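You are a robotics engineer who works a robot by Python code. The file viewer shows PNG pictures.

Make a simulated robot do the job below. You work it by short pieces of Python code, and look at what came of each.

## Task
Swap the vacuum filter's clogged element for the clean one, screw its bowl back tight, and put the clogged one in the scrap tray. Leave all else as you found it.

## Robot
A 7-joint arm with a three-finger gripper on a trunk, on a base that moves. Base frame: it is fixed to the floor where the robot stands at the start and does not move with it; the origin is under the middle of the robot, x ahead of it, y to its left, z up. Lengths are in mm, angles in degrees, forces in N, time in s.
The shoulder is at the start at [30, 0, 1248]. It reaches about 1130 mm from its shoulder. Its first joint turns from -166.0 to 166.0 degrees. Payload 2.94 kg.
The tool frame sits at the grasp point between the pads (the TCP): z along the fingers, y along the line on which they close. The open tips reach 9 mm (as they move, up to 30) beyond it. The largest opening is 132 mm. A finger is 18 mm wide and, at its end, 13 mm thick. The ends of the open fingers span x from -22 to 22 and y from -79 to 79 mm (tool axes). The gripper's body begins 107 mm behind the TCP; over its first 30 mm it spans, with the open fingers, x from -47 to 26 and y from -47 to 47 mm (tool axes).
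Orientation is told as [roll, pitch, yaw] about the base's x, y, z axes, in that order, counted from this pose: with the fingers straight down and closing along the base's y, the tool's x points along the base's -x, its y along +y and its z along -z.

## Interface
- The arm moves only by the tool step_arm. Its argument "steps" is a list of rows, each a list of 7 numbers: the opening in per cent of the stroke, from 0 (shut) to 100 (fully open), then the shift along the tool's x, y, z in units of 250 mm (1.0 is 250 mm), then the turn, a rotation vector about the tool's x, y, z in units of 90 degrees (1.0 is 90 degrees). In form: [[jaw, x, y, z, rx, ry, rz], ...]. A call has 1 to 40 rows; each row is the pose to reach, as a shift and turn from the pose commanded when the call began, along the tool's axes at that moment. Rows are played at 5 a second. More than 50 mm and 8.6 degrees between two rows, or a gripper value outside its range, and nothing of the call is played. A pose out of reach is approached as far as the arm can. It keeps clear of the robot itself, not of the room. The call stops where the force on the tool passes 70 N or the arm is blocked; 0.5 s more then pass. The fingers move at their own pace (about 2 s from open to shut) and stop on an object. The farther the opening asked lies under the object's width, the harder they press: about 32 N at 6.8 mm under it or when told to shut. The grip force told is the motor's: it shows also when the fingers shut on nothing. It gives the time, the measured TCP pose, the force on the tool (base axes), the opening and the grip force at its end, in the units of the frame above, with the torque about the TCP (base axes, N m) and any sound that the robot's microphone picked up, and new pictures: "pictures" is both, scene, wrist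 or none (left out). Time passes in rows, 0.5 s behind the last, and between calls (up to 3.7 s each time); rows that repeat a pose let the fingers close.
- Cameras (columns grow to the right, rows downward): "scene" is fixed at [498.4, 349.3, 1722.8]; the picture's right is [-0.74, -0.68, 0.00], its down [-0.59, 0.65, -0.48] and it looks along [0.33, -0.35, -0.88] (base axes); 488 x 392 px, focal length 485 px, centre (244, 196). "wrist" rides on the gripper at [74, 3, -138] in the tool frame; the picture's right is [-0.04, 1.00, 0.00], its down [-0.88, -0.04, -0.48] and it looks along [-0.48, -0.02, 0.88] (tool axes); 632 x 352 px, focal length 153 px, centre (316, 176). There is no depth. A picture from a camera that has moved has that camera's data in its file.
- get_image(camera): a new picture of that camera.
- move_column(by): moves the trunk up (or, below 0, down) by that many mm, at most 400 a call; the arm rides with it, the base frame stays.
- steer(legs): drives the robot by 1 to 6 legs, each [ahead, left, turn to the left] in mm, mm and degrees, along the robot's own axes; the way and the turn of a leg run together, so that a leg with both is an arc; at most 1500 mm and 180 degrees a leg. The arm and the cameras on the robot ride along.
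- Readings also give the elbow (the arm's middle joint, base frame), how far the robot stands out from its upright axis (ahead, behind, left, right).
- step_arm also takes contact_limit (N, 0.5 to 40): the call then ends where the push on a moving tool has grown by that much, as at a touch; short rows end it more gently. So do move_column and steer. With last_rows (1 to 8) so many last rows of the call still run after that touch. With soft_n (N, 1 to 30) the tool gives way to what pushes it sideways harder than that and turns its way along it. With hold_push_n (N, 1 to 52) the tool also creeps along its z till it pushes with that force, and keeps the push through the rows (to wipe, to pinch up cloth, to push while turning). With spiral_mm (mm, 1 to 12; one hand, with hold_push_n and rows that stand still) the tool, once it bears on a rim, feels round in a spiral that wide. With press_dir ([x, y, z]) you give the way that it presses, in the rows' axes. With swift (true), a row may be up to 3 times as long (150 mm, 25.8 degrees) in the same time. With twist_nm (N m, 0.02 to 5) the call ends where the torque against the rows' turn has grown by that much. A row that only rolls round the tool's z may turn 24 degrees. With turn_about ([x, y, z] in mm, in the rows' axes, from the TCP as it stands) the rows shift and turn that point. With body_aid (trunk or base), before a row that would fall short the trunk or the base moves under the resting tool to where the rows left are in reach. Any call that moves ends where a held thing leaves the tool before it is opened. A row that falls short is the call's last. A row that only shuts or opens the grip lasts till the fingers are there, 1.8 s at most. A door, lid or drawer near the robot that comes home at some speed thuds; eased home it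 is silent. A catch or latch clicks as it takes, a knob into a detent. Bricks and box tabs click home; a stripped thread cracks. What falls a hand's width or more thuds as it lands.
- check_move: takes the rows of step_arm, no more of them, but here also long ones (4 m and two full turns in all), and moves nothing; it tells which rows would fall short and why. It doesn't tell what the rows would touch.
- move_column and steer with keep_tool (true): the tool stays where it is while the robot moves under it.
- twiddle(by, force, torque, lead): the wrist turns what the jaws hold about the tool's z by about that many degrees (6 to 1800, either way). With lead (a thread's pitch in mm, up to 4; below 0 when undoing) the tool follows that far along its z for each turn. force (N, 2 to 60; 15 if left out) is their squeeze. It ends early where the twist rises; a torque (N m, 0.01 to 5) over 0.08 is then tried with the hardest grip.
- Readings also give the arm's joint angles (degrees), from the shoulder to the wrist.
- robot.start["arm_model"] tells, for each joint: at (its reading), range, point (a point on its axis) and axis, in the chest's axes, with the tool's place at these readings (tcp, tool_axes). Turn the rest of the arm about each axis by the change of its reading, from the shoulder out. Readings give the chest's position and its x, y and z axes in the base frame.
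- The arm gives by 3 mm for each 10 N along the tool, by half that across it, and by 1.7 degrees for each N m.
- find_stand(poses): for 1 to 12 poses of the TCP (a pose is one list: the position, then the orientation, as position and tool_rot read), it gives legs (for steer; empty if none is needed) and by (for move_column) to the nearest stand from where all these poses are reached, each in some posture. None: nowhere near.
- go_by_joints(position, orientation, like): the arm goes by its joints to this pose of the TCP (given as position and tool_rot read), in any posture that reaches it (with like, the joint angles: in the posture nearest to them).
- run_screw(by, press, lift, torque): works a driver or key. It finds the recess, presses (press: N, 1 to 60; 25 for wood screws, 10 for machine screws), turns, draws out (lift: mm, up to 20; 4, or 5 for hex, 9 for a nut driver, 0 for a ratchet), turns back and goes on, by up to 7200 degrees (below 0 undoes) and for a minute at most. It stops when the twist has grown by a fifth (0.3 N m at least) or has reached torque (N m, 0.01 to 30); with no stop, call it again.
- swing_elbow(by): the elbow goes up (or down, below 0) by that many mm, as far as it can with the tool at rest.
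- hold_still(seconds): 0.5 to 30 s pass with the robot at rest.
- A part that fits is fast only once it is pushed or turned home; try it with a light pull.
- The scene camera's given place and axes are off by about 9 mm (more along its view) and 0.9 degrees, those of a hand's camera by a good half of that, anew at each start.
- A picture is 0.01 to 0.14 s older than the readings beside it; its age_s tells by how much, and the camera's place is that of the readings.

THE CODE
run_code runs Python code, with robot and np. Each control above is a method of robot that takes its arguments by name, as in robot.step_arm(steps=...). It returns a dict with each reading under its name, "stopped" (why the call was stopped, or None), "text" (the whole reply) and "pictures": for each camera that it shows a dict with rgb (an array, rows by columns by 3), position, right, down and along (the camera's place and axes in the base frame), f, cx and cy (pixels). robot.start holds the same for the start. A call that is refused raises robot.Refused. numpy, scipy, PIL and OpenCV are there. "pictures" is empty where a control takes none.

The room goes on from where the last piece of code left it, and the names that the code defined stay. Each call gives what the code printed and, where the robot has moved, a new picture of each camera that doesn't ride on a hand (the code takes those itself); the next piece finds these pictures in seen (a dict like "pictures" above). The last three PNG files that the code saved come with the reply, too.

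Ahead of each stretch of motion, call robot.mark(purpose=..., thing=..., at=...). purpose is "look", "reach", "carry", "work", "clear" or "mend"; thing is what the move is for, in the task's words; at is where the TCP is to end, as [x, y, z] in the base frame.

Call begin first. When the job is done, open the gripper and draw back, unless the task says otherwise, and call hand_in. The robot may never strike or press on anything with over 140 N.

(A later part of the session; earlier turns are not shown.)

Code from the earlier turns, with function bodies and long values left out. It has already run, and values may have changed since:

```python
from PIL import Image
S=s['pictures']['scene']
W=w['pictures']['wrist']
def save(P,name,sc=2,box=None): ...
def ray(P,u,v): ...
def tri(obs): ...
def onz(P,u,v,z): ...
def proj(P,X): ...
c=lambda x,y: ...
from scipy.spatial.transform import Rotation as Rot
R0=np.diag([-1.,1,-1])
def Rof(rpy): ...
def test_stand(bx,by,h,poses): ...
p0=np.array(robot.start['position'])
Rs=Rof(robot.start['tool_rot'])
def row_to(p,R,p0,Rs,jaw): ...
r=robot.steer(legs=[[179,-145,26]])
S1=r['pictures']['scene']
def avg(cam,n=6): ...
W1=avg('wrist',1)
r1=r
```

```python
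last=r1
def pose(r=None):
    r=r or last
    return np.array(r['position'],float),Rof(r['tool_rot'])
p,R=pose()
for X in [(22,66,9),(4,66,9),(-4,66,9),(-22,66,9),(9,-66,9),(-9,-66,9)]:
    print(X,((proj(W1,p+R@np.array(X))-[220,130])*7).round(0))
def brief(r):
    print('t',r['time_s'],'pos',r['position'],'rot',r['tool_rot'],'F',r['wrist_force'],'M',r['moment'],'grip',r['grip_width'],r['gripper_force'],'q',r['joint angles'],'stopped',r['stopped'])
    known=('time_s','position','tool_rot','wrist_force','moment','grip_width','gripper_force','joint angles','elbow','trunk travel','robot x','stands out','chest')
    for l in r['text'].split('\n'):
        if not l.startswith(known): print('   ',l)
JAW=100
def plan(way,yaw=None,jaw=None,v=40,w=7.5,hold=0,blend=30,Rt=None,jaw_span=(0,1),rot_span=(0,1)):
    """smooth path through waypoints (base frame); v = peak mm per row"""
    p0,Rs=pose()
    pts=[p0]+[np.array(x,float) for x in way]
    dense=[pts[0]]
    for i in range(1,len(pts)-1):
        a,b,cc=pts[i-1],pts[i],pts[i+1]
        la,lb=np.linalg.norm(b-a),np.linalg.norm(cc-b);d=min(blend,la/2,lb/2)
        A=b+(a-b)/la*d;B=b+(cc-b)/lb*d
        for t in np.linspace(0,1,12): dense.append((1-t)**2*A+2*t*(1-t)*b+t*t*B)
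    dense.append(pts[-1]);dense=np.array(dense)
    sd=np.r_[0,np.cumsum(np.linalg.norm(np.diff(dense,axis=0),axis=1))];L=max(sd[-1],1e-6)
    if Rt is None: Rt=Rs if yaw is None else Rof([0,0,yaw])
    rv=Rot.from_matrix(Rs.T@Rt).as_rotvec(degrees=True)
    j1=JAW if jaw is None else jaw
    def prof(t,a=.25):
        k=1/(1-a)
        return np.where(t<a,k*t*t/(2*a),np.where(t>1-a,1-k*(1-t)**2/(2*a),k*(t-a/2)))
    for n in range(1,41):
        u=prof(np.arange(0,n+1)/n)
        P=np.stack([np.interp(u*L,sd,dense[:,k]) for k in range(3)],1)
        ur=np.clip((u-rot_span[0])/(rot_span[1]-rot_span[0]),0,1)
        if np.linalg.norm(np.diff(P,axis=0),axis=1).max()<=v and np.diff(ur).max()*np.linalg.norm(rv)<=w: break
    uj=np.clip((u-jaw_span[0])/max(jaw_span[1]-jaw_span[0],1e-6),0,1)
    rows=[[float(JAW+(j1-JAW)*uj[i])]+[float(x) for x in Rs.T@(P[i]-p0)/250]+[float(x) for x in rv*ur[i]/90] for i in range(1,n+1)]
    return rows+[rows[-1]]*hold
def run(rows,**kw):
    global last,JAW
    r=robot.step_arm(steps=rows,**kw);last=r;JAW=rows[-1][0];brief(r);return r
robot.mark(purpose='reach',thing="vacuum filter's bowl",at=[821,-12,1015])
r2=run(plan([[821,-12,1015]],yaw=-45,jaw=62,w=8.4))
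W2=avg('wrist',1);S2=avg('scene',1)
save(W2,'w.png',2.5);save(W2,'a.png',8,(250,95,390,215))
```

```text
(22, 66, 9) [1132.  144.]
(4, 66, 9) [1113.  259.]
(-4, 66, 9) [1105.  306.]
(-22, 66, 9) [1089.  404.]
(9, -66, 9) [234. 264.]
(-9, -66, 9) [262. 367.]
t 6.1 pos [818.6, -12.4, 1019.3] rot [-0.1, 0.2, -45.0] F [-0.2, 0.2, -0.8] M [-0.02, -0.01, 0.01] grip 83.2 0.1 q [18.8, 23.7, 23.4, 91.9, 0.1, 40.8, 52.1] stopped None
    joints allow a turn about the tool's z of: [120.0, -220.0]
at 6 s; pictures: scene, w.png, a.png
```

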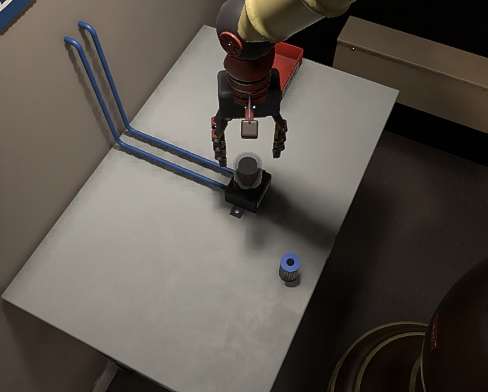

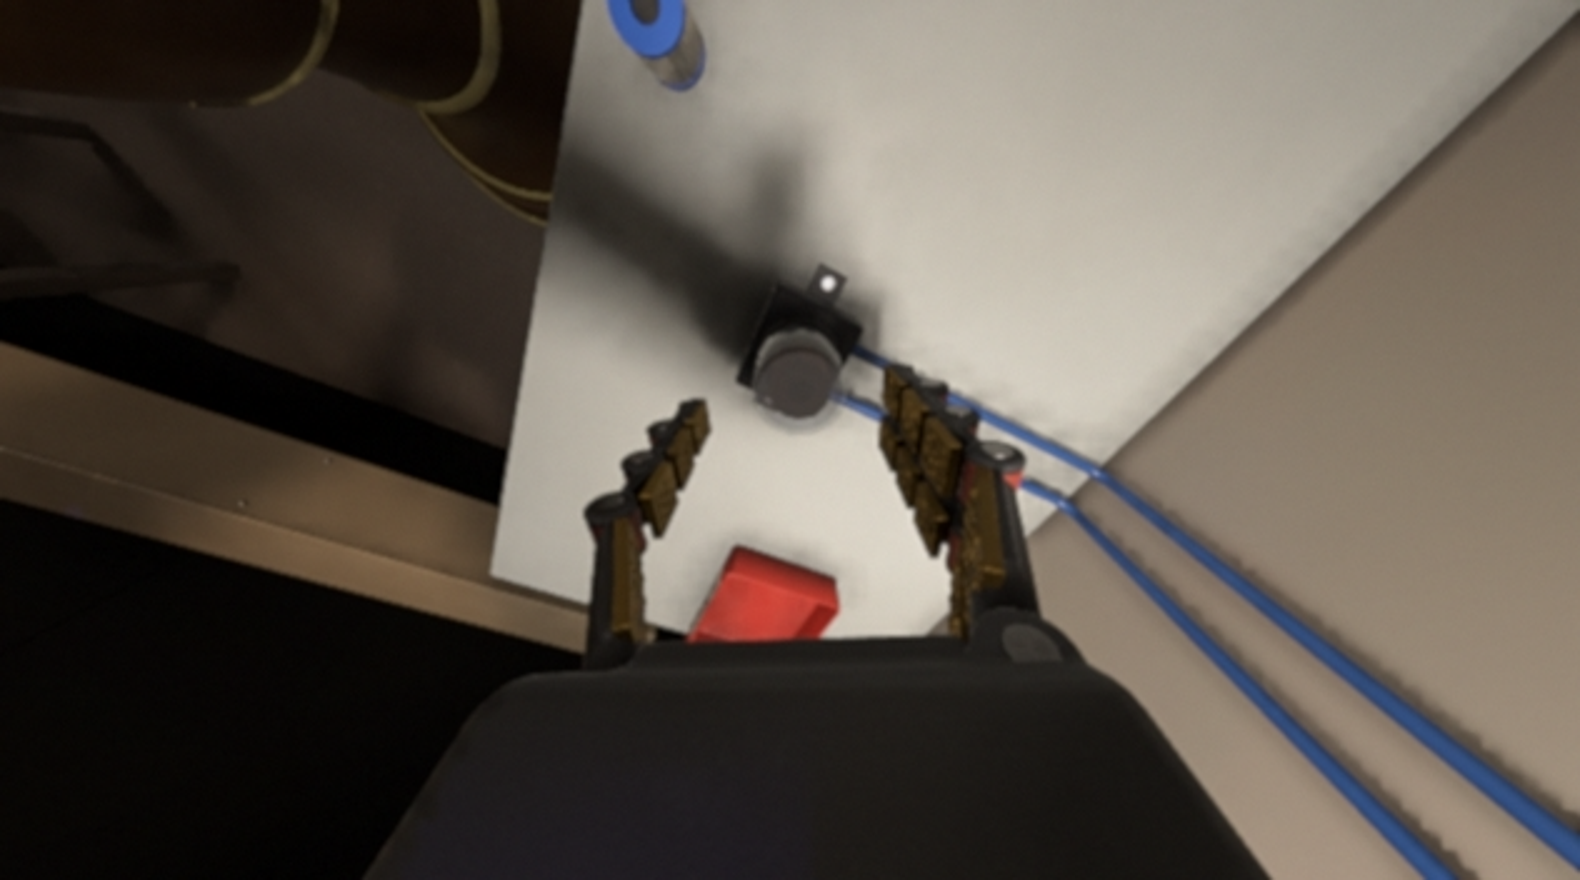

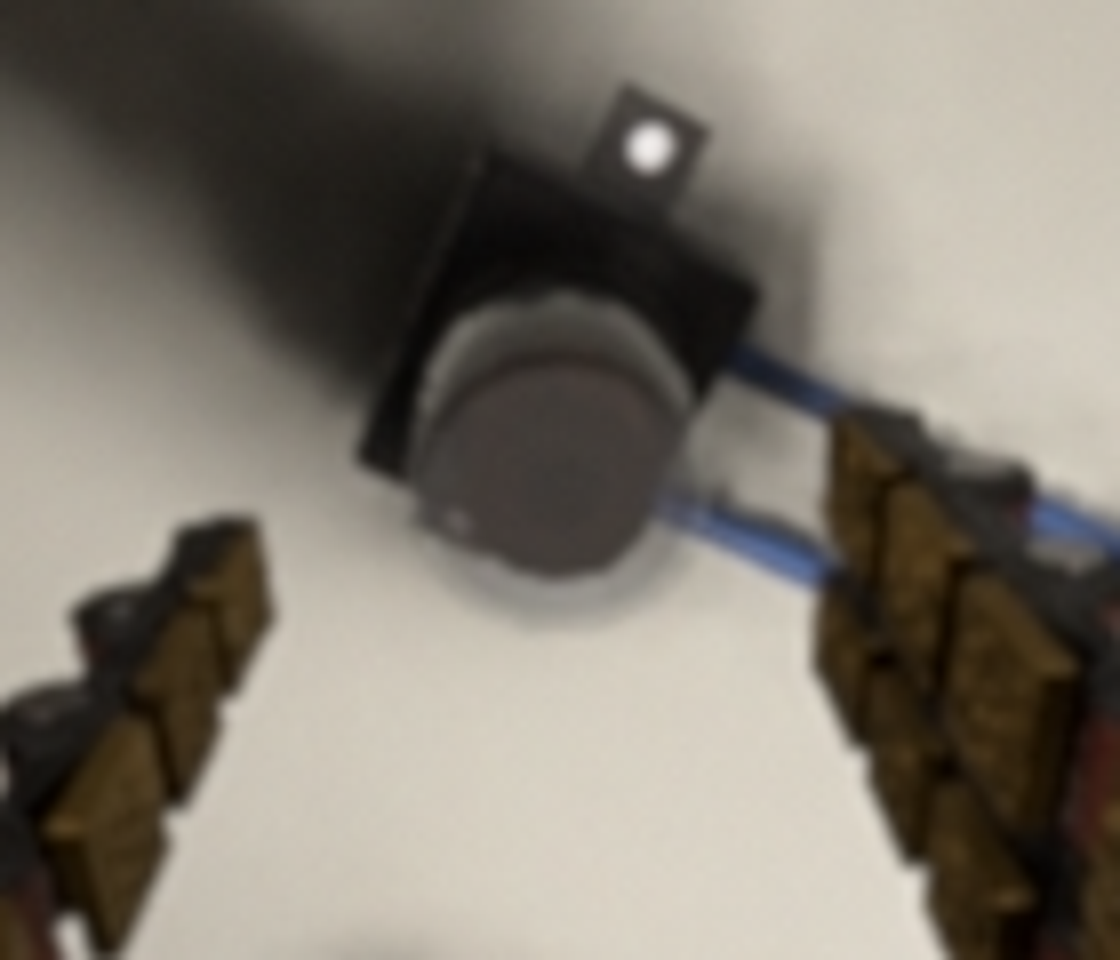

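```python
from scipy.ndimage import map_coordinates, gaussian_filter
from scipy.optimize import least_squares
for P,rr in ((W,robot.start),(W1,r1),(W2,r2)):
    p,R=pose(rr); print((R.T@(P['position']-p)).round(2),(R.T@P['right']).round(4),(R.T@P['along']).round(4))
g=robot.get_image(camera='wrist');print(g.keys(),g['pictures']['wrist']['position'],W2['position'])
def gray(P): return np.asarray(P['rgb'],float).mean(2)
def edgepts(P,a,b,n=12,half=4,img=None):
    G=gray(P) if img is None else img
    a=np.array(a,float);b=np.array(b,float);t=(b-a)/np.linalg.norm(b-a);nn=np.array([-t[1],t[0]]);out=[]
    for s in np.linspace(0,1,n):
        q=a+(b-a)*s;ds=np.arange(-half,half+.01,.1)
        pr=np.mean([map_coordinates(G,[(q[1]+k*t[1]+ds*nn[1])-.5,(q[0]+k*t[0]+ds*nn[0])-.5],order=3,mode='nearest') for k in (-1,0,1)],0)
        gr=np.abs(np.gradient(gaussian_filter(pr,5)));i=gr.argmax();out.append(q+nn*ds[i])
    return np.array(out)
def blob(P,u,v,rad,sign=1,img=None):
    G=(gray(P) if img is None else img)*sign
    for _ in range(4):
        yy,xx=np.mgrid[0:G.shape[0],0:G.shape[1]]+.5
        m=np.hypot(xx-u,yy-v)<rad;th=(G[m].max()+G[m].min())/2
        wt=np.clip(G-th,0,None)*m;u=(wt*xx).sum()/wt.sum();v=(wt*yy).sum()/wt.sum()
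    return u,v
q=lambda *a:np.array(a)/2.5
q3=lambda *a:np.array(a)/3
# edges: 0 front,1 right,2 back,3 left
E=[(W,0,edgepts(W,q(770,405),q(1000,332))),(W,1,edgepts(W,q(664,462),q(715,548))),(W,3,edgepts(W,q(1343,243),q(1250,545))),
 (W1,0,edgepts(W1,q(445,18),q(700,61))),(W1,0,edgepts(W1,q(980,107),q(1270,155))),(W1,1,edgepts(W1,q(430,35),q(490,295))),(W1,3,edgepts(W1,q(1290,180),q(1125,448))),
 (W2,0,edgepts(W2,q(580,15),q(567,100),5)),(W2,0,edgepts(W2,q(535,300),q(495,555))),(W2,1,edgepts(W2,q(505,580),q(575,602),5)),
 (S,0,edgepts(S,q3(1188,290),q3(820,1150))),(S,1,edgepts(S,q3(930,180),q3(1180,265))),(S,1,edgepts(S,q3(630,80),q3(730,113),5)),(S,3,edgepts(S,q3(30,902),q3(500,1160)))]
F={'b1':[(S,*blob(S,*c(296,610),3.5)),(W1,*blob(W1,358.3,131,3)),(W2,*blob(W2,250+648/8,95+147/8,5))],
   'b2':[(W,280+659/7,120+538/7),(W1,*blob(W1,322.1,126.3,3.3))],
   'blue':[(S,*blob(S,290.1,262.25,6,-1,S['rgb'][...,2].astype(float))),(W,*blob(W,439.1,149.9,4.5,-1,W['rgb'][...,2].astype(float))),(W1,*blob(W1,415,72,6,-1,W1['rgb'][...,2]))],
   'el':[(S,*blob(S,*c(383,237),6,-1,S['rgb'][...,0].astype(float))),(W1,*blob(W1,346.7,137.8,5,-1,W1['rgb'][...,0])),(W2,250+555/8,95+484/8)]}
for k,v in F.items(): print(k,[np.round(x[1:],2) for x in v],tri(v))
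def corr(P,x):
    Rc=np.stack([P['right'],P['down'],P['along']],1);U,_,Vt=np.linalg.svd(Rc);Rc=U@Vt
    d=x[6:12] if P['f']>300 else x[0:6]
    Q=dict(P);Q['position']=P['position']+Rc@d[:3];R2=Rc@Rot.from_rotvec(d[3:],degrees=True).as_matrix()
    Q['right'],Q['down'],Q['along']=R2.T;return Q
def pts(x):
    zt,ang,e0,e1,e3=x[12:17];cx,cy,ze,zb,db,ab=x[17:23]
    t=np.array([-np.sin(ab),np.cos(ab),0])
    return {'b1':np.array([cx,cy,zb])+t*db,'b2':np.array([cx,cy,zb])-t*db,'el':np.array([cx,cy,ze]),'blue':x[23:26]}
def res(x):
    zt,ang,e0,e1,e3=x[12:17];n=np.array([np.cos(ang),np.sin(ang),0]);t=np.array([-n[1],n[0],0]);out=[]
    for P,k,pp in E:
        Q=corr(P,x)
        if k==0: A=n*e0+[0,0,zt];D=t
        else: A=t*(e1 if k==1 else e3)+[0,0,zt];D=n
        N=np.cross(A-Q['position'],D);l=np.array([N@Q['right'],N@Q['down'],N@Q['along']*Q['f']]);l/=np.hypot(l[0],l[1])
        out+=list(((pp[:,0]-Q['cx'])*l[0]+(pp[:,1]-Q['cy'])*l[1]+l[2])/1.0)
    X=pts(x)
    for k,v in F.items():
        for P,u,vv in v: out+=list((proj(corr(P,x),X[k])-[u,vv])/0.35)
    out+=list(x[0:3]/3)+list(x[3:6]/.33)+list(x[6:9]/[6,6,10])+list(x[9:12]/.6)
    return np.array(out)
x0=np.r_[np.zeros(12),847,.29,585,-640,150,821,-12,955,851,50,.29,650,65,902]
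sol=least_squares(res,x0,x_scale='jac');X=sol.x
np.set_printoptions(suppress=True,linewidth=160)
print(X.round(2));print(np.sqrt(np.diag(np.linalg.inv(sol.jac.T@sol.jac))).round(2));print(sol.fun.round(1))
```

```text
[  73.54    2.9  -137.47] [-0.043   0.9991 -0.0019] [-0.4773 -0.019   0.8785]
[  75.01    2.77 -137.23] [-4.480e-02  9.989e-01 -8.000e-04] [-0.4744 -0.0206  0.88  ]
[  74.65    2.52 -136.94] [-4.40e-02  9.99e-01 -5.00e-04] [-0.4787 -0.0206  0.8778]
dict_keys(['stopped', 'text', 'taken', 'pictures']) [ 768.1   42.  1156.5] [ 768.1   42.  1156.5]
b1 [array([237.12, 212.08]), array([358.42, 131.2 ]), array([331.28, 113.36])] (array([807.4,  35.6, 855.9]), [2.0, 1.1, 3.1])
b2 [array([374.14, 196.86]), array([322.23, 126.42])] (array([836. , -60.8, 846.6]), [0.3, 0.3])
blue [array([290.45, 262.27]), array([439.26, 150.21]), array([415.15,  72.4 ])] (array([649.8,  63.5, 905.5]), [1.6, 1.2, 2.4])
el [array([247.76, 164.69]), array([346.99, 137.84]), array([319.38, 155.5 ])] (array([821.4, -12.8, 957.8]), [1.4, 1.9, 2.2])
[  -2.42   -0.57   -1.86   -0.12   -0.13    0.01    2.93    7.34    6.02    0.29   -0.26    0.61  843.42    0.28  586.72 -642.67  153.92  822.37  -14.5
  950.48  848.09   51.36    0.28  650.48   64.61  900.49]
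[0.79 1.58 2.6  0.12 0.08 0.12 3.45 3.76 3.52 0.21 0.21 0.16 3.13 0.   0.97 1.96 2.09 0.55 0.53 3.19 3.26 0.49 0.01 0.8  0.73 3.05]
[ 0.   0.   0.  -0.  -0.  -0.  -0.1 -0.1 -0.1 -0.1 -0.   0.  -0.  -0.  -0.2 -0.4 -0.2 -0.1 -0.1 -0.1 -0.1 -0.2 -0.2 -0.2 -0.4 -0.4 -0.1 -0.1 -0.1 -0.1 -0.1
 -0.1 -0.   0.   0.1  0.1 -0.3 -0.1  0.1 -0.   0.1  0.2  0.1  0.1  0.1 -0.   0.2  0.1  0.   0.   0.  -0.  -0.1 -0.   0.1  0.  -0.1 -0.1 -0.1 -0.   0.2  0.2
  0.2  0.2  0.1  0.1  0.2  0.1  0.   0.   0.   0.1 -0.2 -0.1 -0.1 -0.1  0.2  0.3  0.2  0.1  0.2  0.2  0.4  0.5  0.  -0.1  0.1 -0.1 -0.1  0.   0.3  0.   0.1
  0.   0.1  0.  -0.2 -0.3  0.1  0.1  0.2  0.2  0.2  0.2  0.2  0.1 -0.1 -0.4 -0.1 -0.1 -0.2 -0.1 -0.1  0.1  0.   0.2 -0.   0.2  0.2 -0.   0.1 -0.  -0.1 -0.
 -0.   0.1  0.1  0.1 -0.  -0.  -0.3 -0.2 -0.3 -0.3 -0.2  0.2  0.2  0.1 -0.1  0.1  0.1 -0.1 -0.3  0.  -0.1 -0.2  0.3 -0.5 -0.2 -0.6  0.  -0.5 -0.8  0.6  0.3
  0.  -0.5 -0.4 -0.1  0.3 -0.2 -0.3 -0.4  1.   0.8 -0.4  0.7  0.4  0.7 -0.8 -0.2 -0.6 -0.4 -0.4  0.   0.5  1.2  0.6  0.5 -0.4  1. ]
at 6 s; pictures: none, as the robot has not moved
```

```python
from PIL import ImageDraw
def circ(cx,cy,z,r,n=72):
    a=np.linspace(0,2*np.pi,n);return np.stack([cx+r*np.cos(a),cy+r*np.sin(a),np.full(n,z)],1)
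def over(P,name,sc,box,curves=(),gamma=1.0):
    Q=corr(P,X)
    im=Image.fromarray((255*(np.asarray(P['rgb'],float)/255)**gamma).astype(np.uint8)).crop(box)
    im=im.resize((int(im.width*sc),int(im.height*sc)),Image.BICUBIC);d=ImageDraw.Draw(im)
    cols=['red','lime','yellow','cyan','magenta','orange']
    for i,C in enumerate(curves):
        for u,v in (proj(Q,C).reshape(-1,2)-box[:2])*sc: d.ellipse([u-1.3,v-1.3,u+1.3,v+1.3],fill=cols[i%6])
    im.save(name)
cx,cy=X[17:19]
cv=[circ(cx,cy,950.5,18),circ(cx,cy,957,26.5),circ(cx,cy,892,27),circ(cx,cy,879,24)]
over(S,'a.png',14,(218,145,280,220),cv,.7);over(W2,'b.png',12,(285,100,355,180),cv,.6)
over(S,'c.png',14,(270,245,310,295),[circ(X[23],X[24],X[25],18),circ(X[23],X[24],X[12],18)])
```

```text
at 6 s; pictures: a.png, b.png, c.png
```

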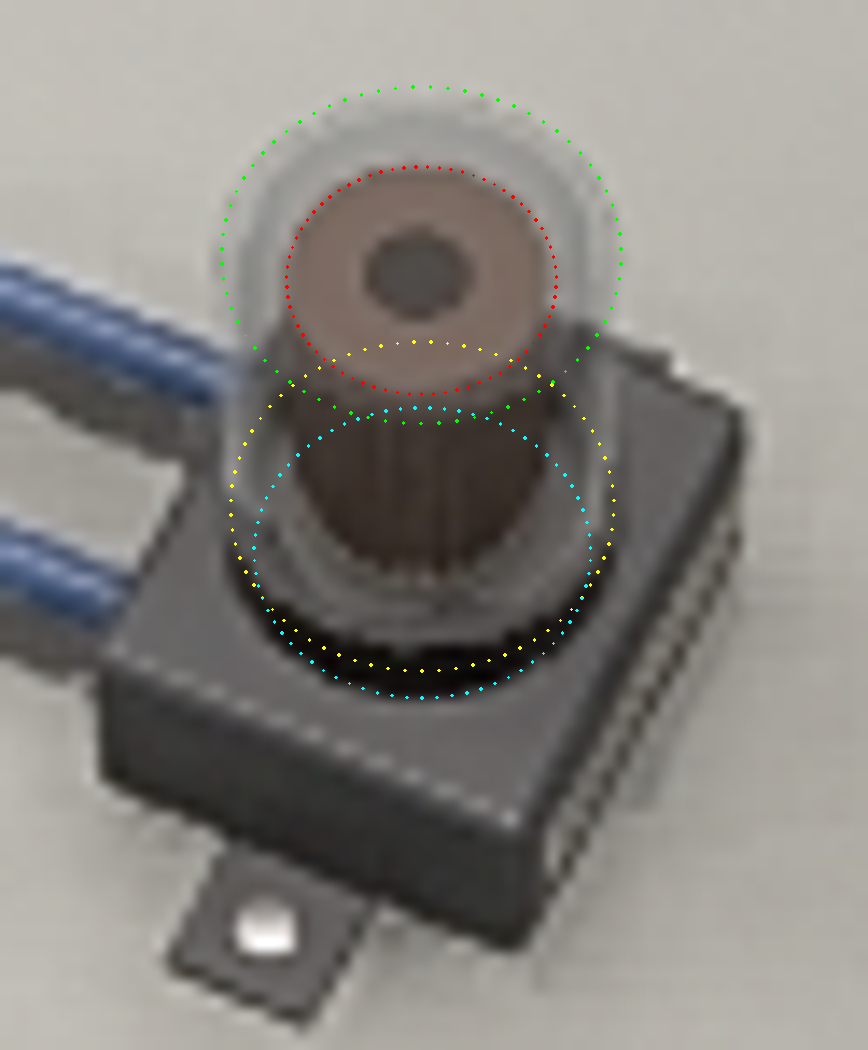

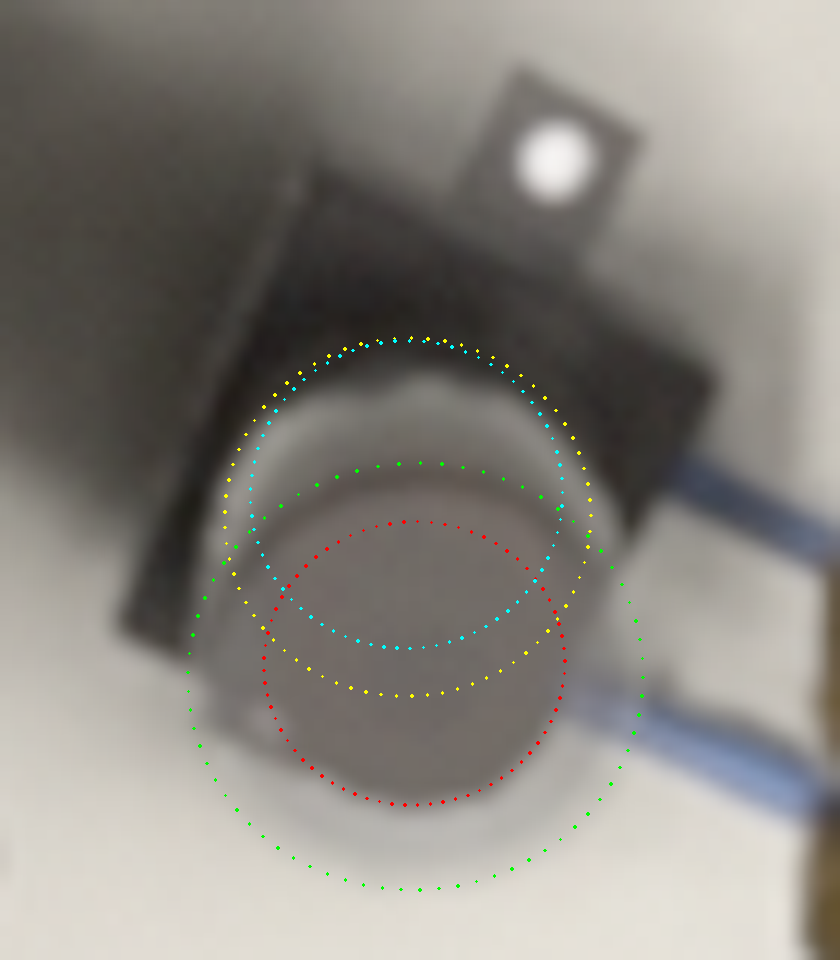

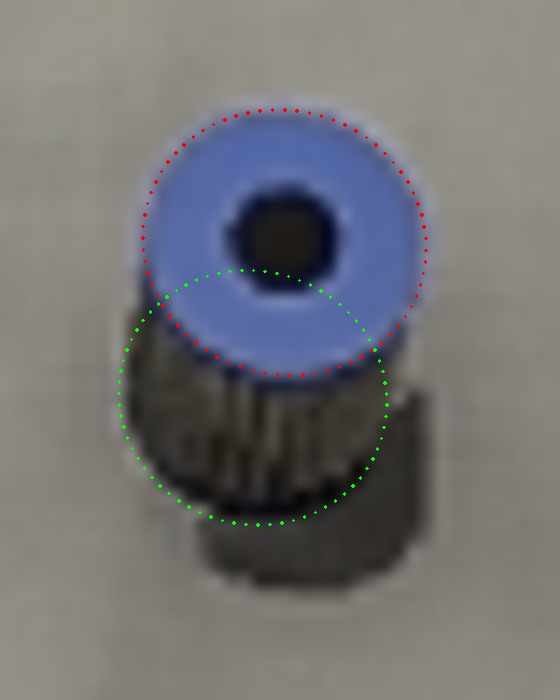

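```python
def toolpt(P,r,u,v,axis,val):
    p,R=pose(r);o,d=ray(corr(P,X),u,v);o=R.T@(o-p);d=R.T@d;return (o+d*(val-o[axis])/d[axis]).round(1)
for uv in [(255,520),(213,597),(163,690),(80,825)]: print(toolpt(W2,r2,250+uv[0]/8,95+uv[1]/8,0,9))
for uv in [(835,412),(880,478),(950,565),(1045,680)]: print(toolpt(W2,r2,250+uv[0]/8,95+uv[1]/8,0,22))
AX=np.array([822.5,-14.6])
robot.mark(purpose='reach',thing="vacuum filter's bowl",at=[*AX,944])
r3=run(plan([[*AX,944]],yaw=-45,jaw=48,v=25))
W3=avg('wrist',1);S3=avg('scene',1)
over(W3,'a.png',8,(250,110,390,240),cv[:2],.7);save(S3,'b.png',8,(190,110,310,230))
```

```text
[  9.  -42.6  25.9]
[  9.  -43.    0.9]
[  9.  -43.3 -22.1]
[  9.  -44.6 -46.6]
[22.  39.5 24.2]
[22.  39.4 -0.9]
[ 22.   40.3 -25.5]
[ 22.   41.3 -48.7]
t 7.7 pos [822.3, -13.1, 942.0] rot [-0.1, 0.1, -45.0] F [0.2, -0.1, 0.2] M [0.04, -0.02, -0.03] grip 61.9 0.0 q [18.8, 29.8, 26.3, 89.4, 0.0, 34.2, 52.1] stopped None
    joints allow a turn about the tool's z of: [120.0, -220.0]
at 8 s; pictures: scene, a.png, b.png
```

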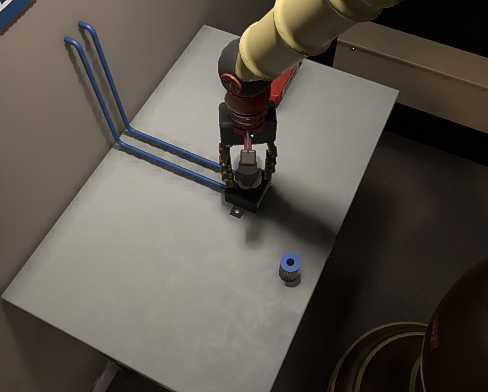

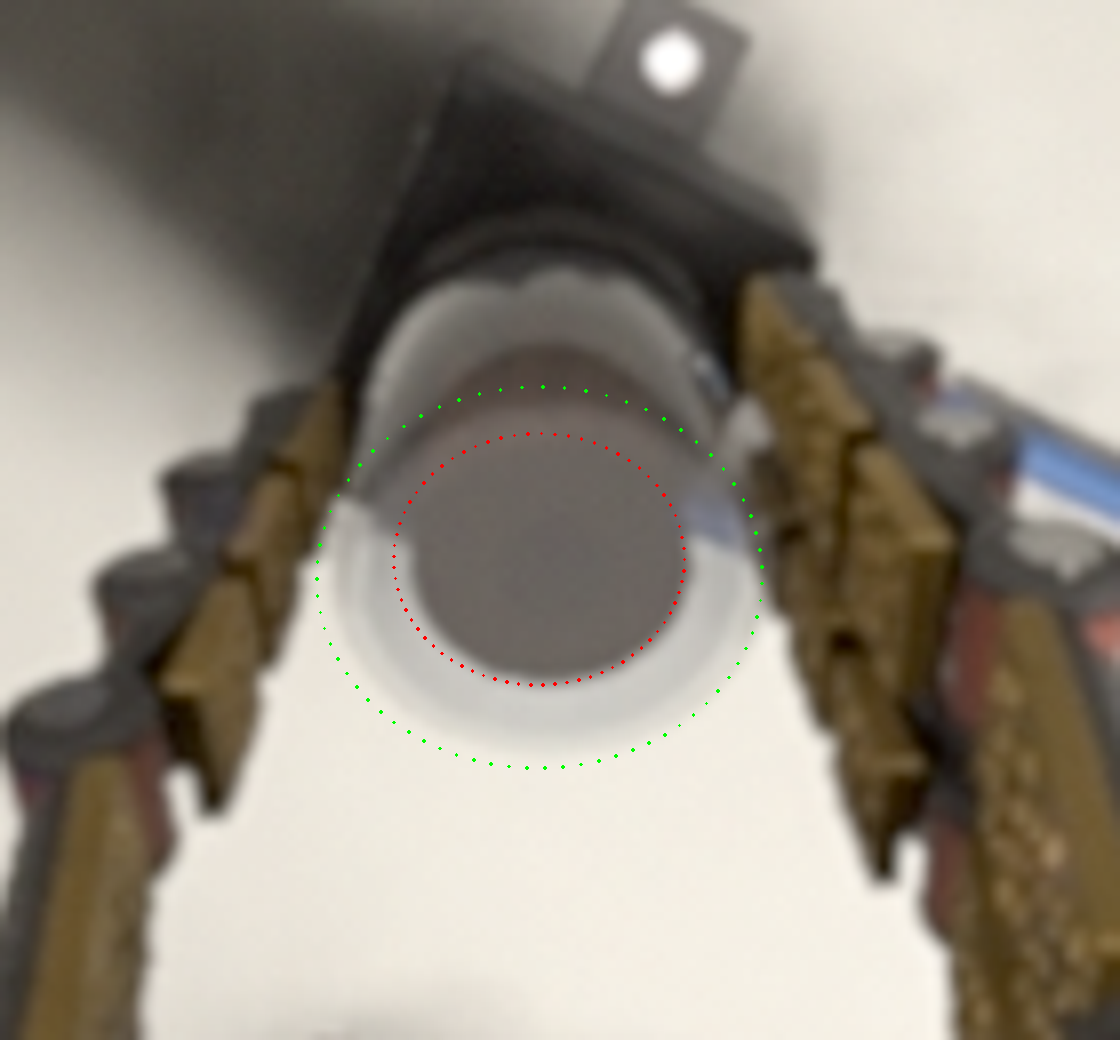

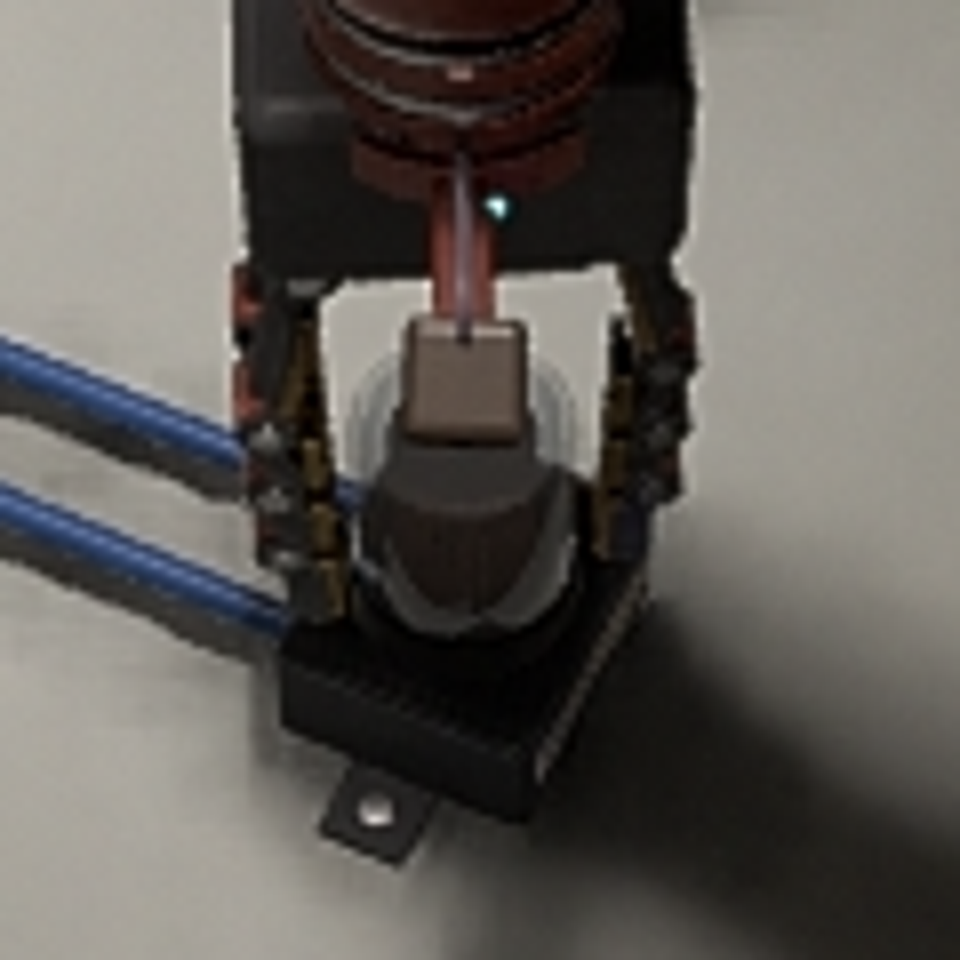

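```python
print(W3['position']-W2['position'])
def Rcam(P):
    Rc=np.stack([P['right'],P['down'],P['along']],1);U,_,Vt=np.linalg.svd(Rc);return U@Vt
prs=((W,robot.start),(W1,r1),(W2,r2),(W3,r3))
tc=np.mean([pose(rr)[1].T@(P['position']-pose(rr)[0]) for P,rr in prs],0)
Rtc=Rot.from_matrix([pose(rr)[1].T@Rcam(P) for P,rr in prs]).mean().as_matrix()
print(tc,Rtc)
def tcp_of(P):
    R=Rcam(P)@Rtc.T;return P['position']-R@tc,R
for P,rr in prs: print(tcp_of(P)[0].round(1),rr['position'],Rot.from_matrix(tcp_of(P)[1]@R0).as_euler('xyz',degrees=True).round(2))
def toolpt(P,u,v,axis,val):
    p,R=tcp_of(P);o,d=ray(corr(P,X),u,v);o=R.T@(o-p);d=R.T@d;return (o+d*(val-o[axis])/d[axis]).round(1)
for uv in [(345,378),(300,462),(250,560),(180,690)]: print(toolpt(W3,250+uv[0]/8,110+uv[1]/8,0,9))
for uv in [(743,272),(850,445),(928,545)]: print(toolpt(W3,250+uv[0]/8,110+uv[1]/8,0,22))
print('third pad top corners')
for uv in [(182,692),(225,815),(928,545),(868,765),(872,880)]: print(toolpt(W3,250+uv[0]/8,110+uv[1]/8,2,-44))
print('elem',toolpt(W3,250+550/8,110+563/8,2,-8))
F['b1'].append((W3,*blob(W3,250+672/8,110+62/8,6)));print(tri(F['b1'][1:]))
over(W3,'a.png',12,(255,135,385,230),[],.6)
```

```text
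[  4.2   0.  -76.1]
[  74.4415608     2.88821957 -137.48180889] [[-0.04359722 -0.87785394 -0.47693997]
 [ 0.99904825 -0.03896284 -0.01960842]
 [-0.00136961 -0.47734092  0.87871712]]
[ 577.8 -256.9 1151.5] [576.8, -257.0, 1151.5] [0.03 0.07 0.03]
[ 837.5  -79.3 1149.6] [838.3, -78.6, 1150.1] [ 0.07  0.36 25.93]
[ 818.3  -12.8 1018.9] [818.6, -12.4, 1019.3] [ -0.15   0.08 -45.02]
[822.7 -12.6 942.8] [822.3, -13.1, 942.0] [ -0.05   0.08 -44.94]
[  9. -30.  33.]
[  9.  -32.    4.1]
[  9.  -33.5 -21. ]
[  9.  -35.2 -45.2]
[22.  29.2 35. ]
[ 22.   30.9 -25. ]
[ 22.   32.9 -45.9]
third pad top corners
[  7.9 -35.5 -44. ]
[ -7.5 -33.9 -44. ]
[ 20.9  33.6 -44. ]
[ -3.9  30.4 -44. ]
[-19.3  32.2 -44. ]
elem [-0.5 -0.3 -8. ]
(array([809.2,  36.4, 855.7]), [3.0, 1.2, 1.8])
at 8 s; pictures: a.png
```

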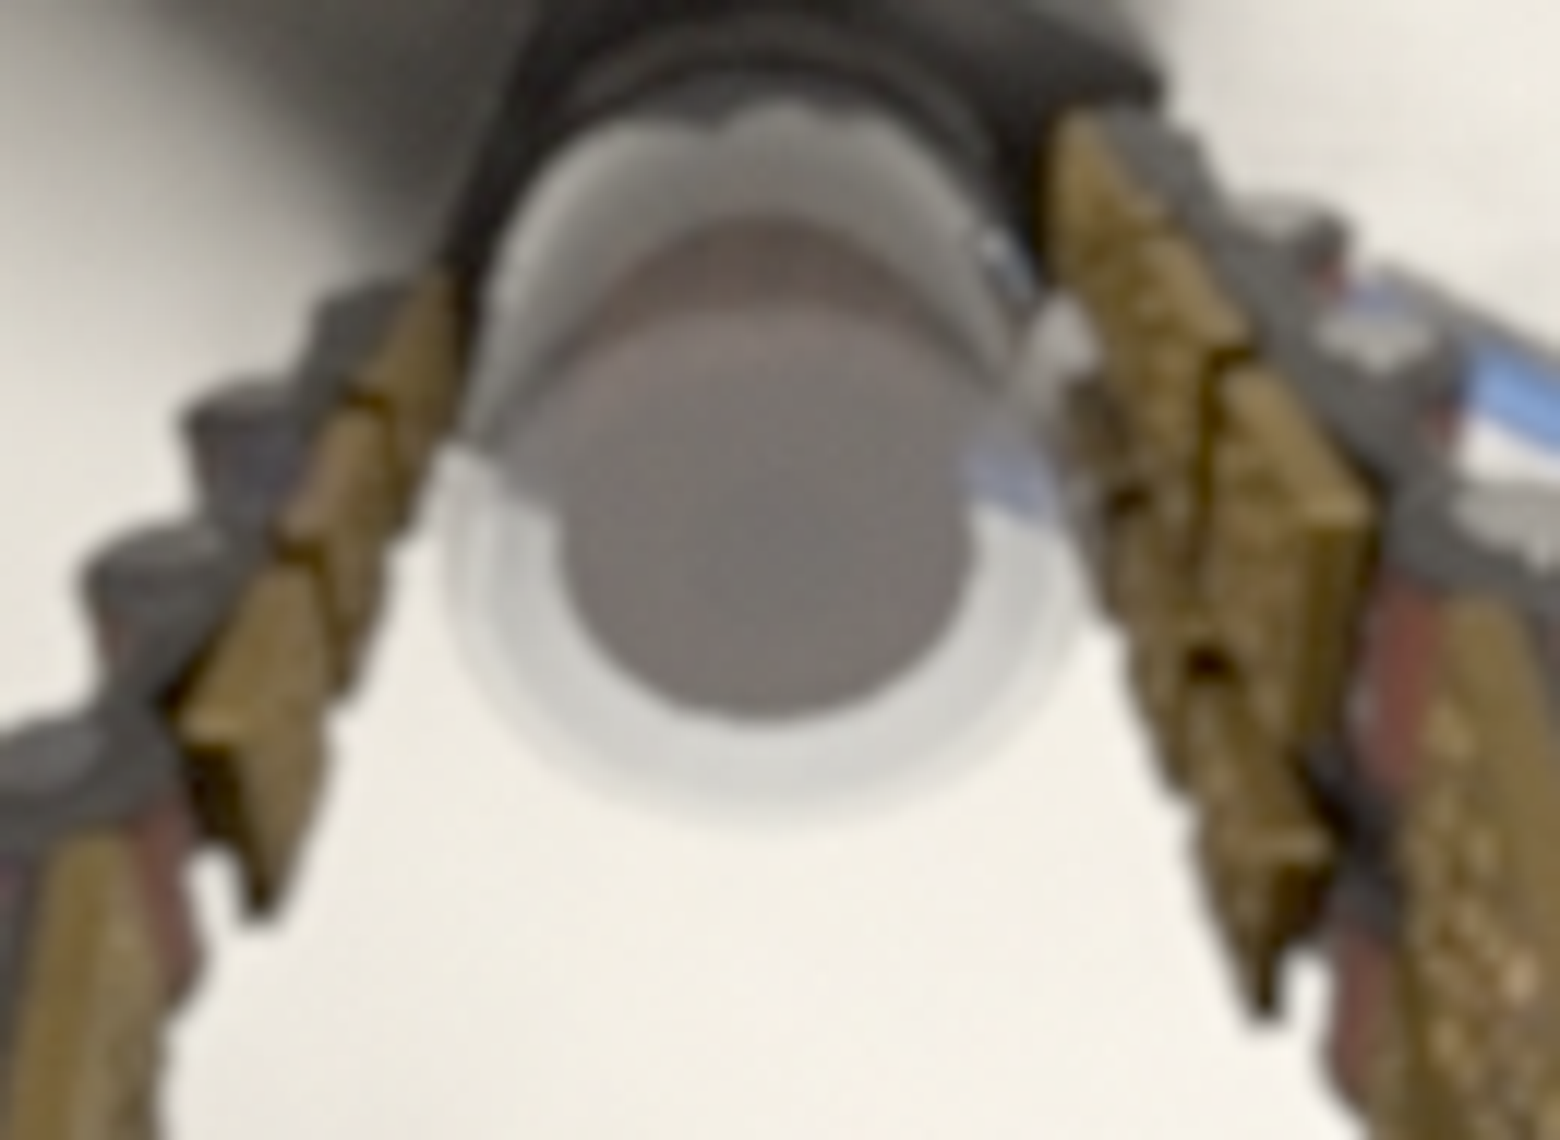

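```python
r4=run([[0,0,0,0,0,0,0]]*2)
W4=avg('wrist',1);S4=avg('scene',1)
print(tcp_of(W4)[0])
over(W4,'a.png',10,(255,115,385,230),[],.6)
```

```text
t 8.9 pos [822.1, -12.8, 942.3] rot [0.3, -0.3, -44.9] F [0.9, 0.0, -0.2] M [0.07, 0.02, 0.02] grip 54.4 30.8 q [18.8, 29.4, 26.5, 89.8, 0.1, 33.5, 52.0] stopped None
    mean force: [0.22, 0.16, -0.05]
    joints allow a turn about the tool's z of: [120.0, -220.0]
[822.05628117 -12.26437619 943.1771653 ]
at 9 s; pictures: scene, a.png
```

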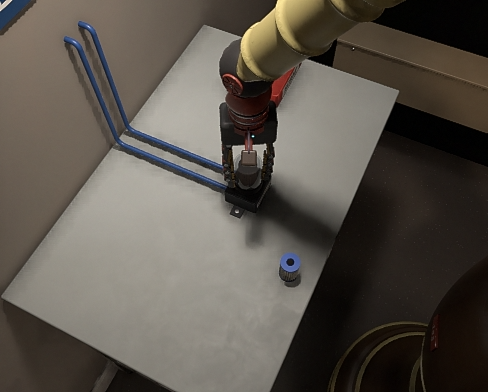

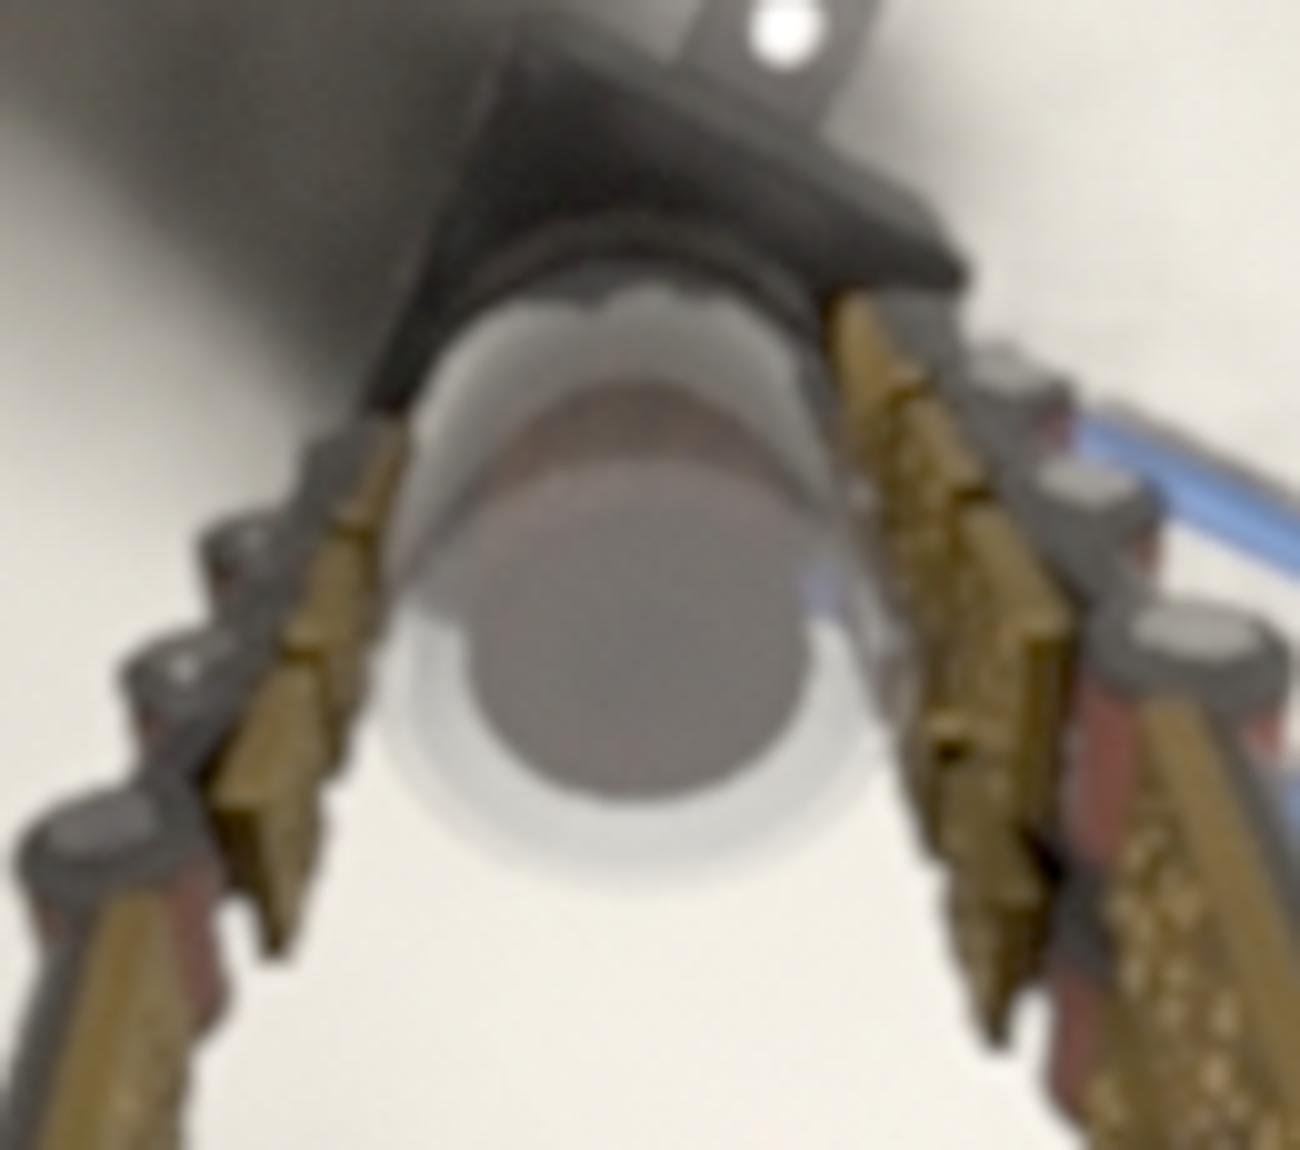

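```python
robot.mark(purpose='work',thing="vacuum filter's bowl",at=[822.3,-12.6,950])
r5=run([[0,0,0,0,0,0,-a/90] for a in (2,4)])
W5=avg('wrist',1)
```

```text
t 9.7 pos [822.1, -12.9, 942.4] rot [0.2, -0.2, -41.8] F [0.5, 3.0, 2.4] M [-0.05, 0.0, -0.37] grip 54.4 31.2 q [18.9, 29.5, 26.5, 89.7, 0.3, 33.6, 48.6] stopped None
    joints allow a turn about the tool's z of: [120.0, -220.0]
at 10 s; pictures: scene
```

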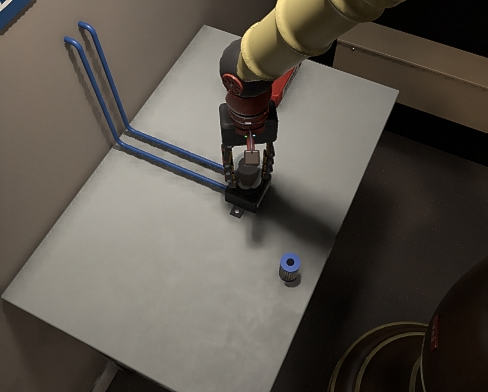

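```python
angs=[4,10,20,35,55,78,101,124,147,170,190,204,210]
r6=run([[0,0,0,0,0,0,-a/90] for a in angs],twist_nm=2.0)
W6=avg('wrist',1);S6=avg('scene',1)
print(tcp_of(W6)[0])
over(W6,'a.png',10,(255,110,385,230),[],.6);over(S6,'b.png',10,(200,125,300,225),[],.7)
```

```text
t 12.6 pos [824.4, -12.7, 944.6] rot [0.2, 0.2, 168.6] F [-1.4, 4.5, 5.3] M [-0.21, 0.22, -0.03] grip 54.4 30.9 q [18.8, 29.2, 27.6, 88.2, -0.4, 34.6, -161.2] stopped None
    joints allow a turn about the tool's z of: [330.0, -10.0]
[823.86832266 -12.86993156 944.22613595]
at 13 s; pictures: scene, a.png, b.png
```

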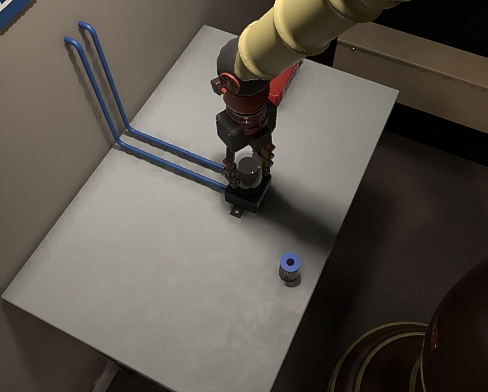

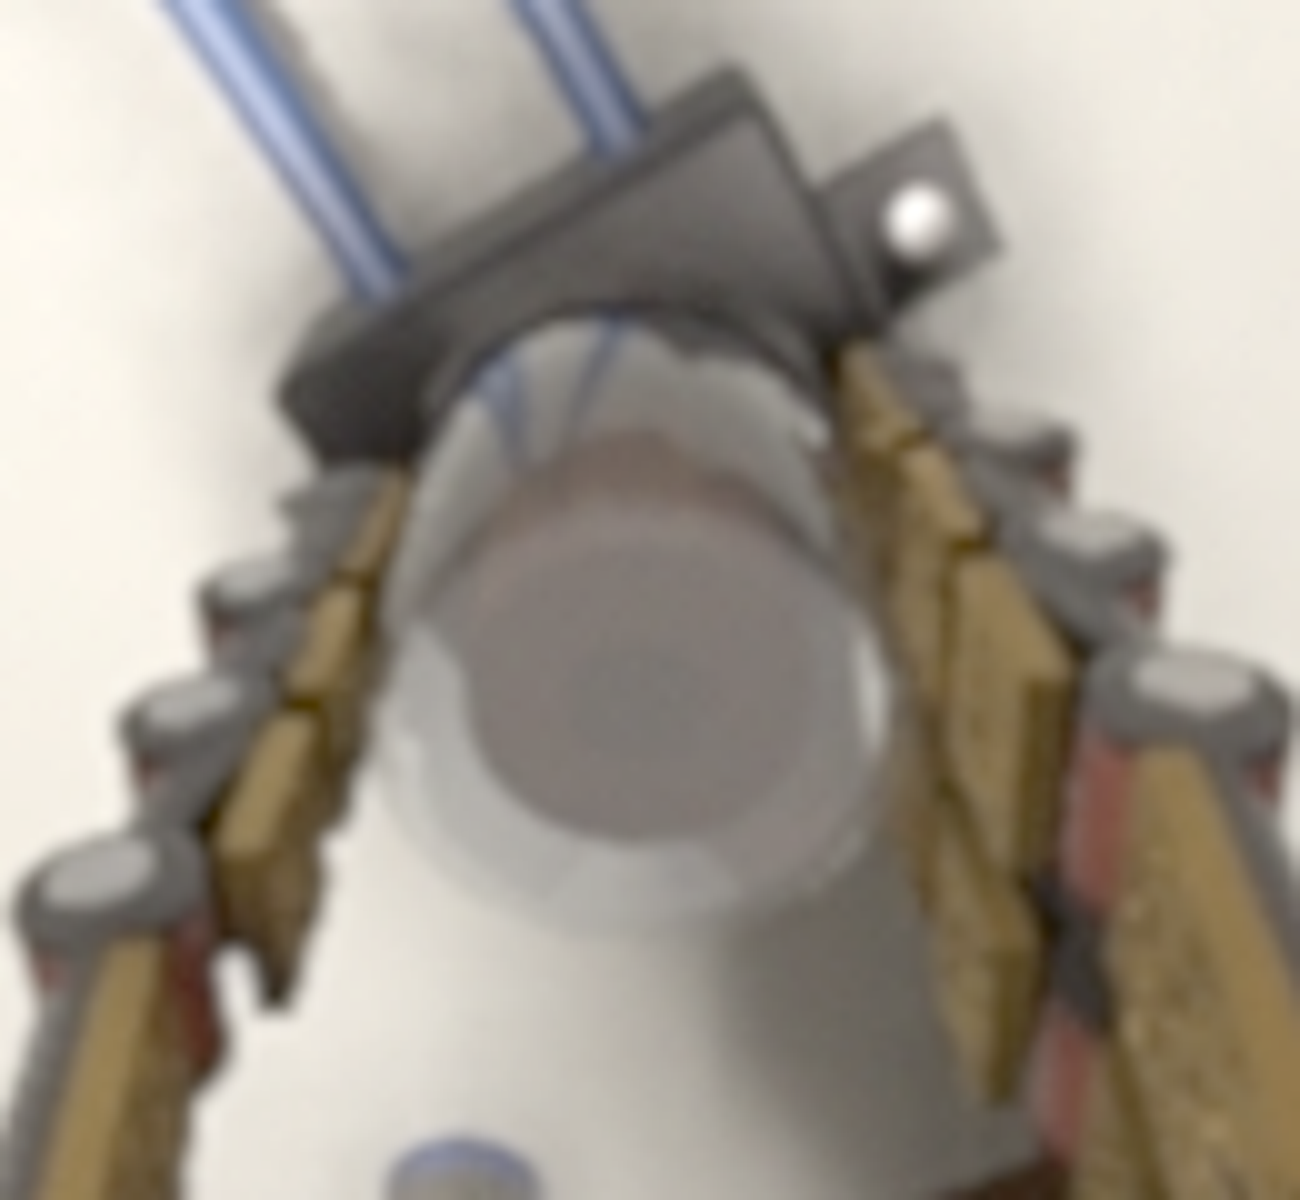

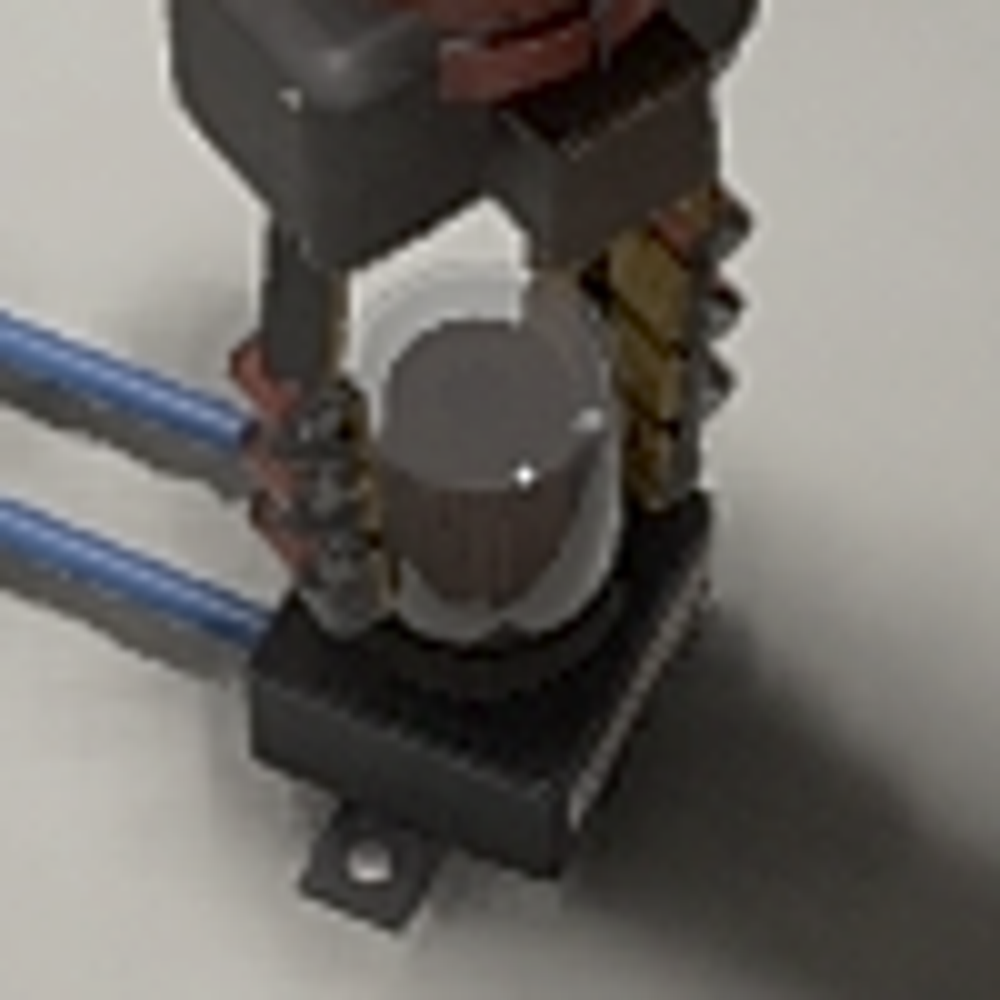

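```python
def sweep(total,step=23.5):
    n=int(np.ceil(abs(total)/step+1))
    w=np.ones(n);w[0]=w[-1]=.5
    return np.cumsum(w)/w.sum()*total
def rewind(deg,dw=(0,0,0),opn=48):
    p,R=pose();d=R.T@np.array(dw,float)/250
    rows=[[opn,0,0,0,0,0,0],[opn,*d,0,0,np.sign(deg)*5/90]]+[[opn,*d,0,0,(np.sign(deg)*5+a)/90] for a in sweep(deg-np.sign(deg)*5)]
    rows.append([0,*d,0,0,deg/90])
    return [[float(x) for x in r] for r in rows]
r7=run(rewind(325,(-0.1,0.35,1.6)))
W7=avg('wrist',1);print(tcp_of(W7)[0])
rows=[[0,0,0,float(-(1.0+3*abs(a)/360)/250),0,0,float(a/90)] for a in np.r_[-5,-5+sweep(-320)]]
try:
    r8=run(rows,twist_nm=1.5)
    W8=avg('wrist',1);S8=avg('scene',1);print(tcp_of(W8)[0])
    over(W8,'a.png',8,(255,110,385,230),[],.6);over(S8,'b.png',10,(200,125,300,225),[],.7)
except robot.Refused as e: print(e)
```

```text
t 19.1 pos [822.3, -13.8, 944.6] rot [0.1, 0.2, -156.2] F [-1.1, 1.6, -0.3] M [-0.04, -0.03, -0.04] grip 53.3 31.2 q [18.9, 27.9, 29.7, 87.3, 0.1, 34.6, 163.1] stopped None
    joints allow a turn about the tool's z of: [10.0, -330.0]
[821.93076922 -13.06866096 944.76898876]
t 22.9 pos [821.6, -12.6, 946.2] rot [0.0, 0.0, 169.2] F [-2.8, 4.8, 0.5] M [0.05, -0.02, 0.03] grip 53.3 31.2 q [18.9, 27.2, 30.6, 86.6, 0.1, 35.2, -162.3] stopped None
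    joints allow a turn about the tool's z of: [330.0, -10.0]
[822.27822812 -12.88826393 946.43863172]
at 23 s; pictures: scene, a.png, b.png
```

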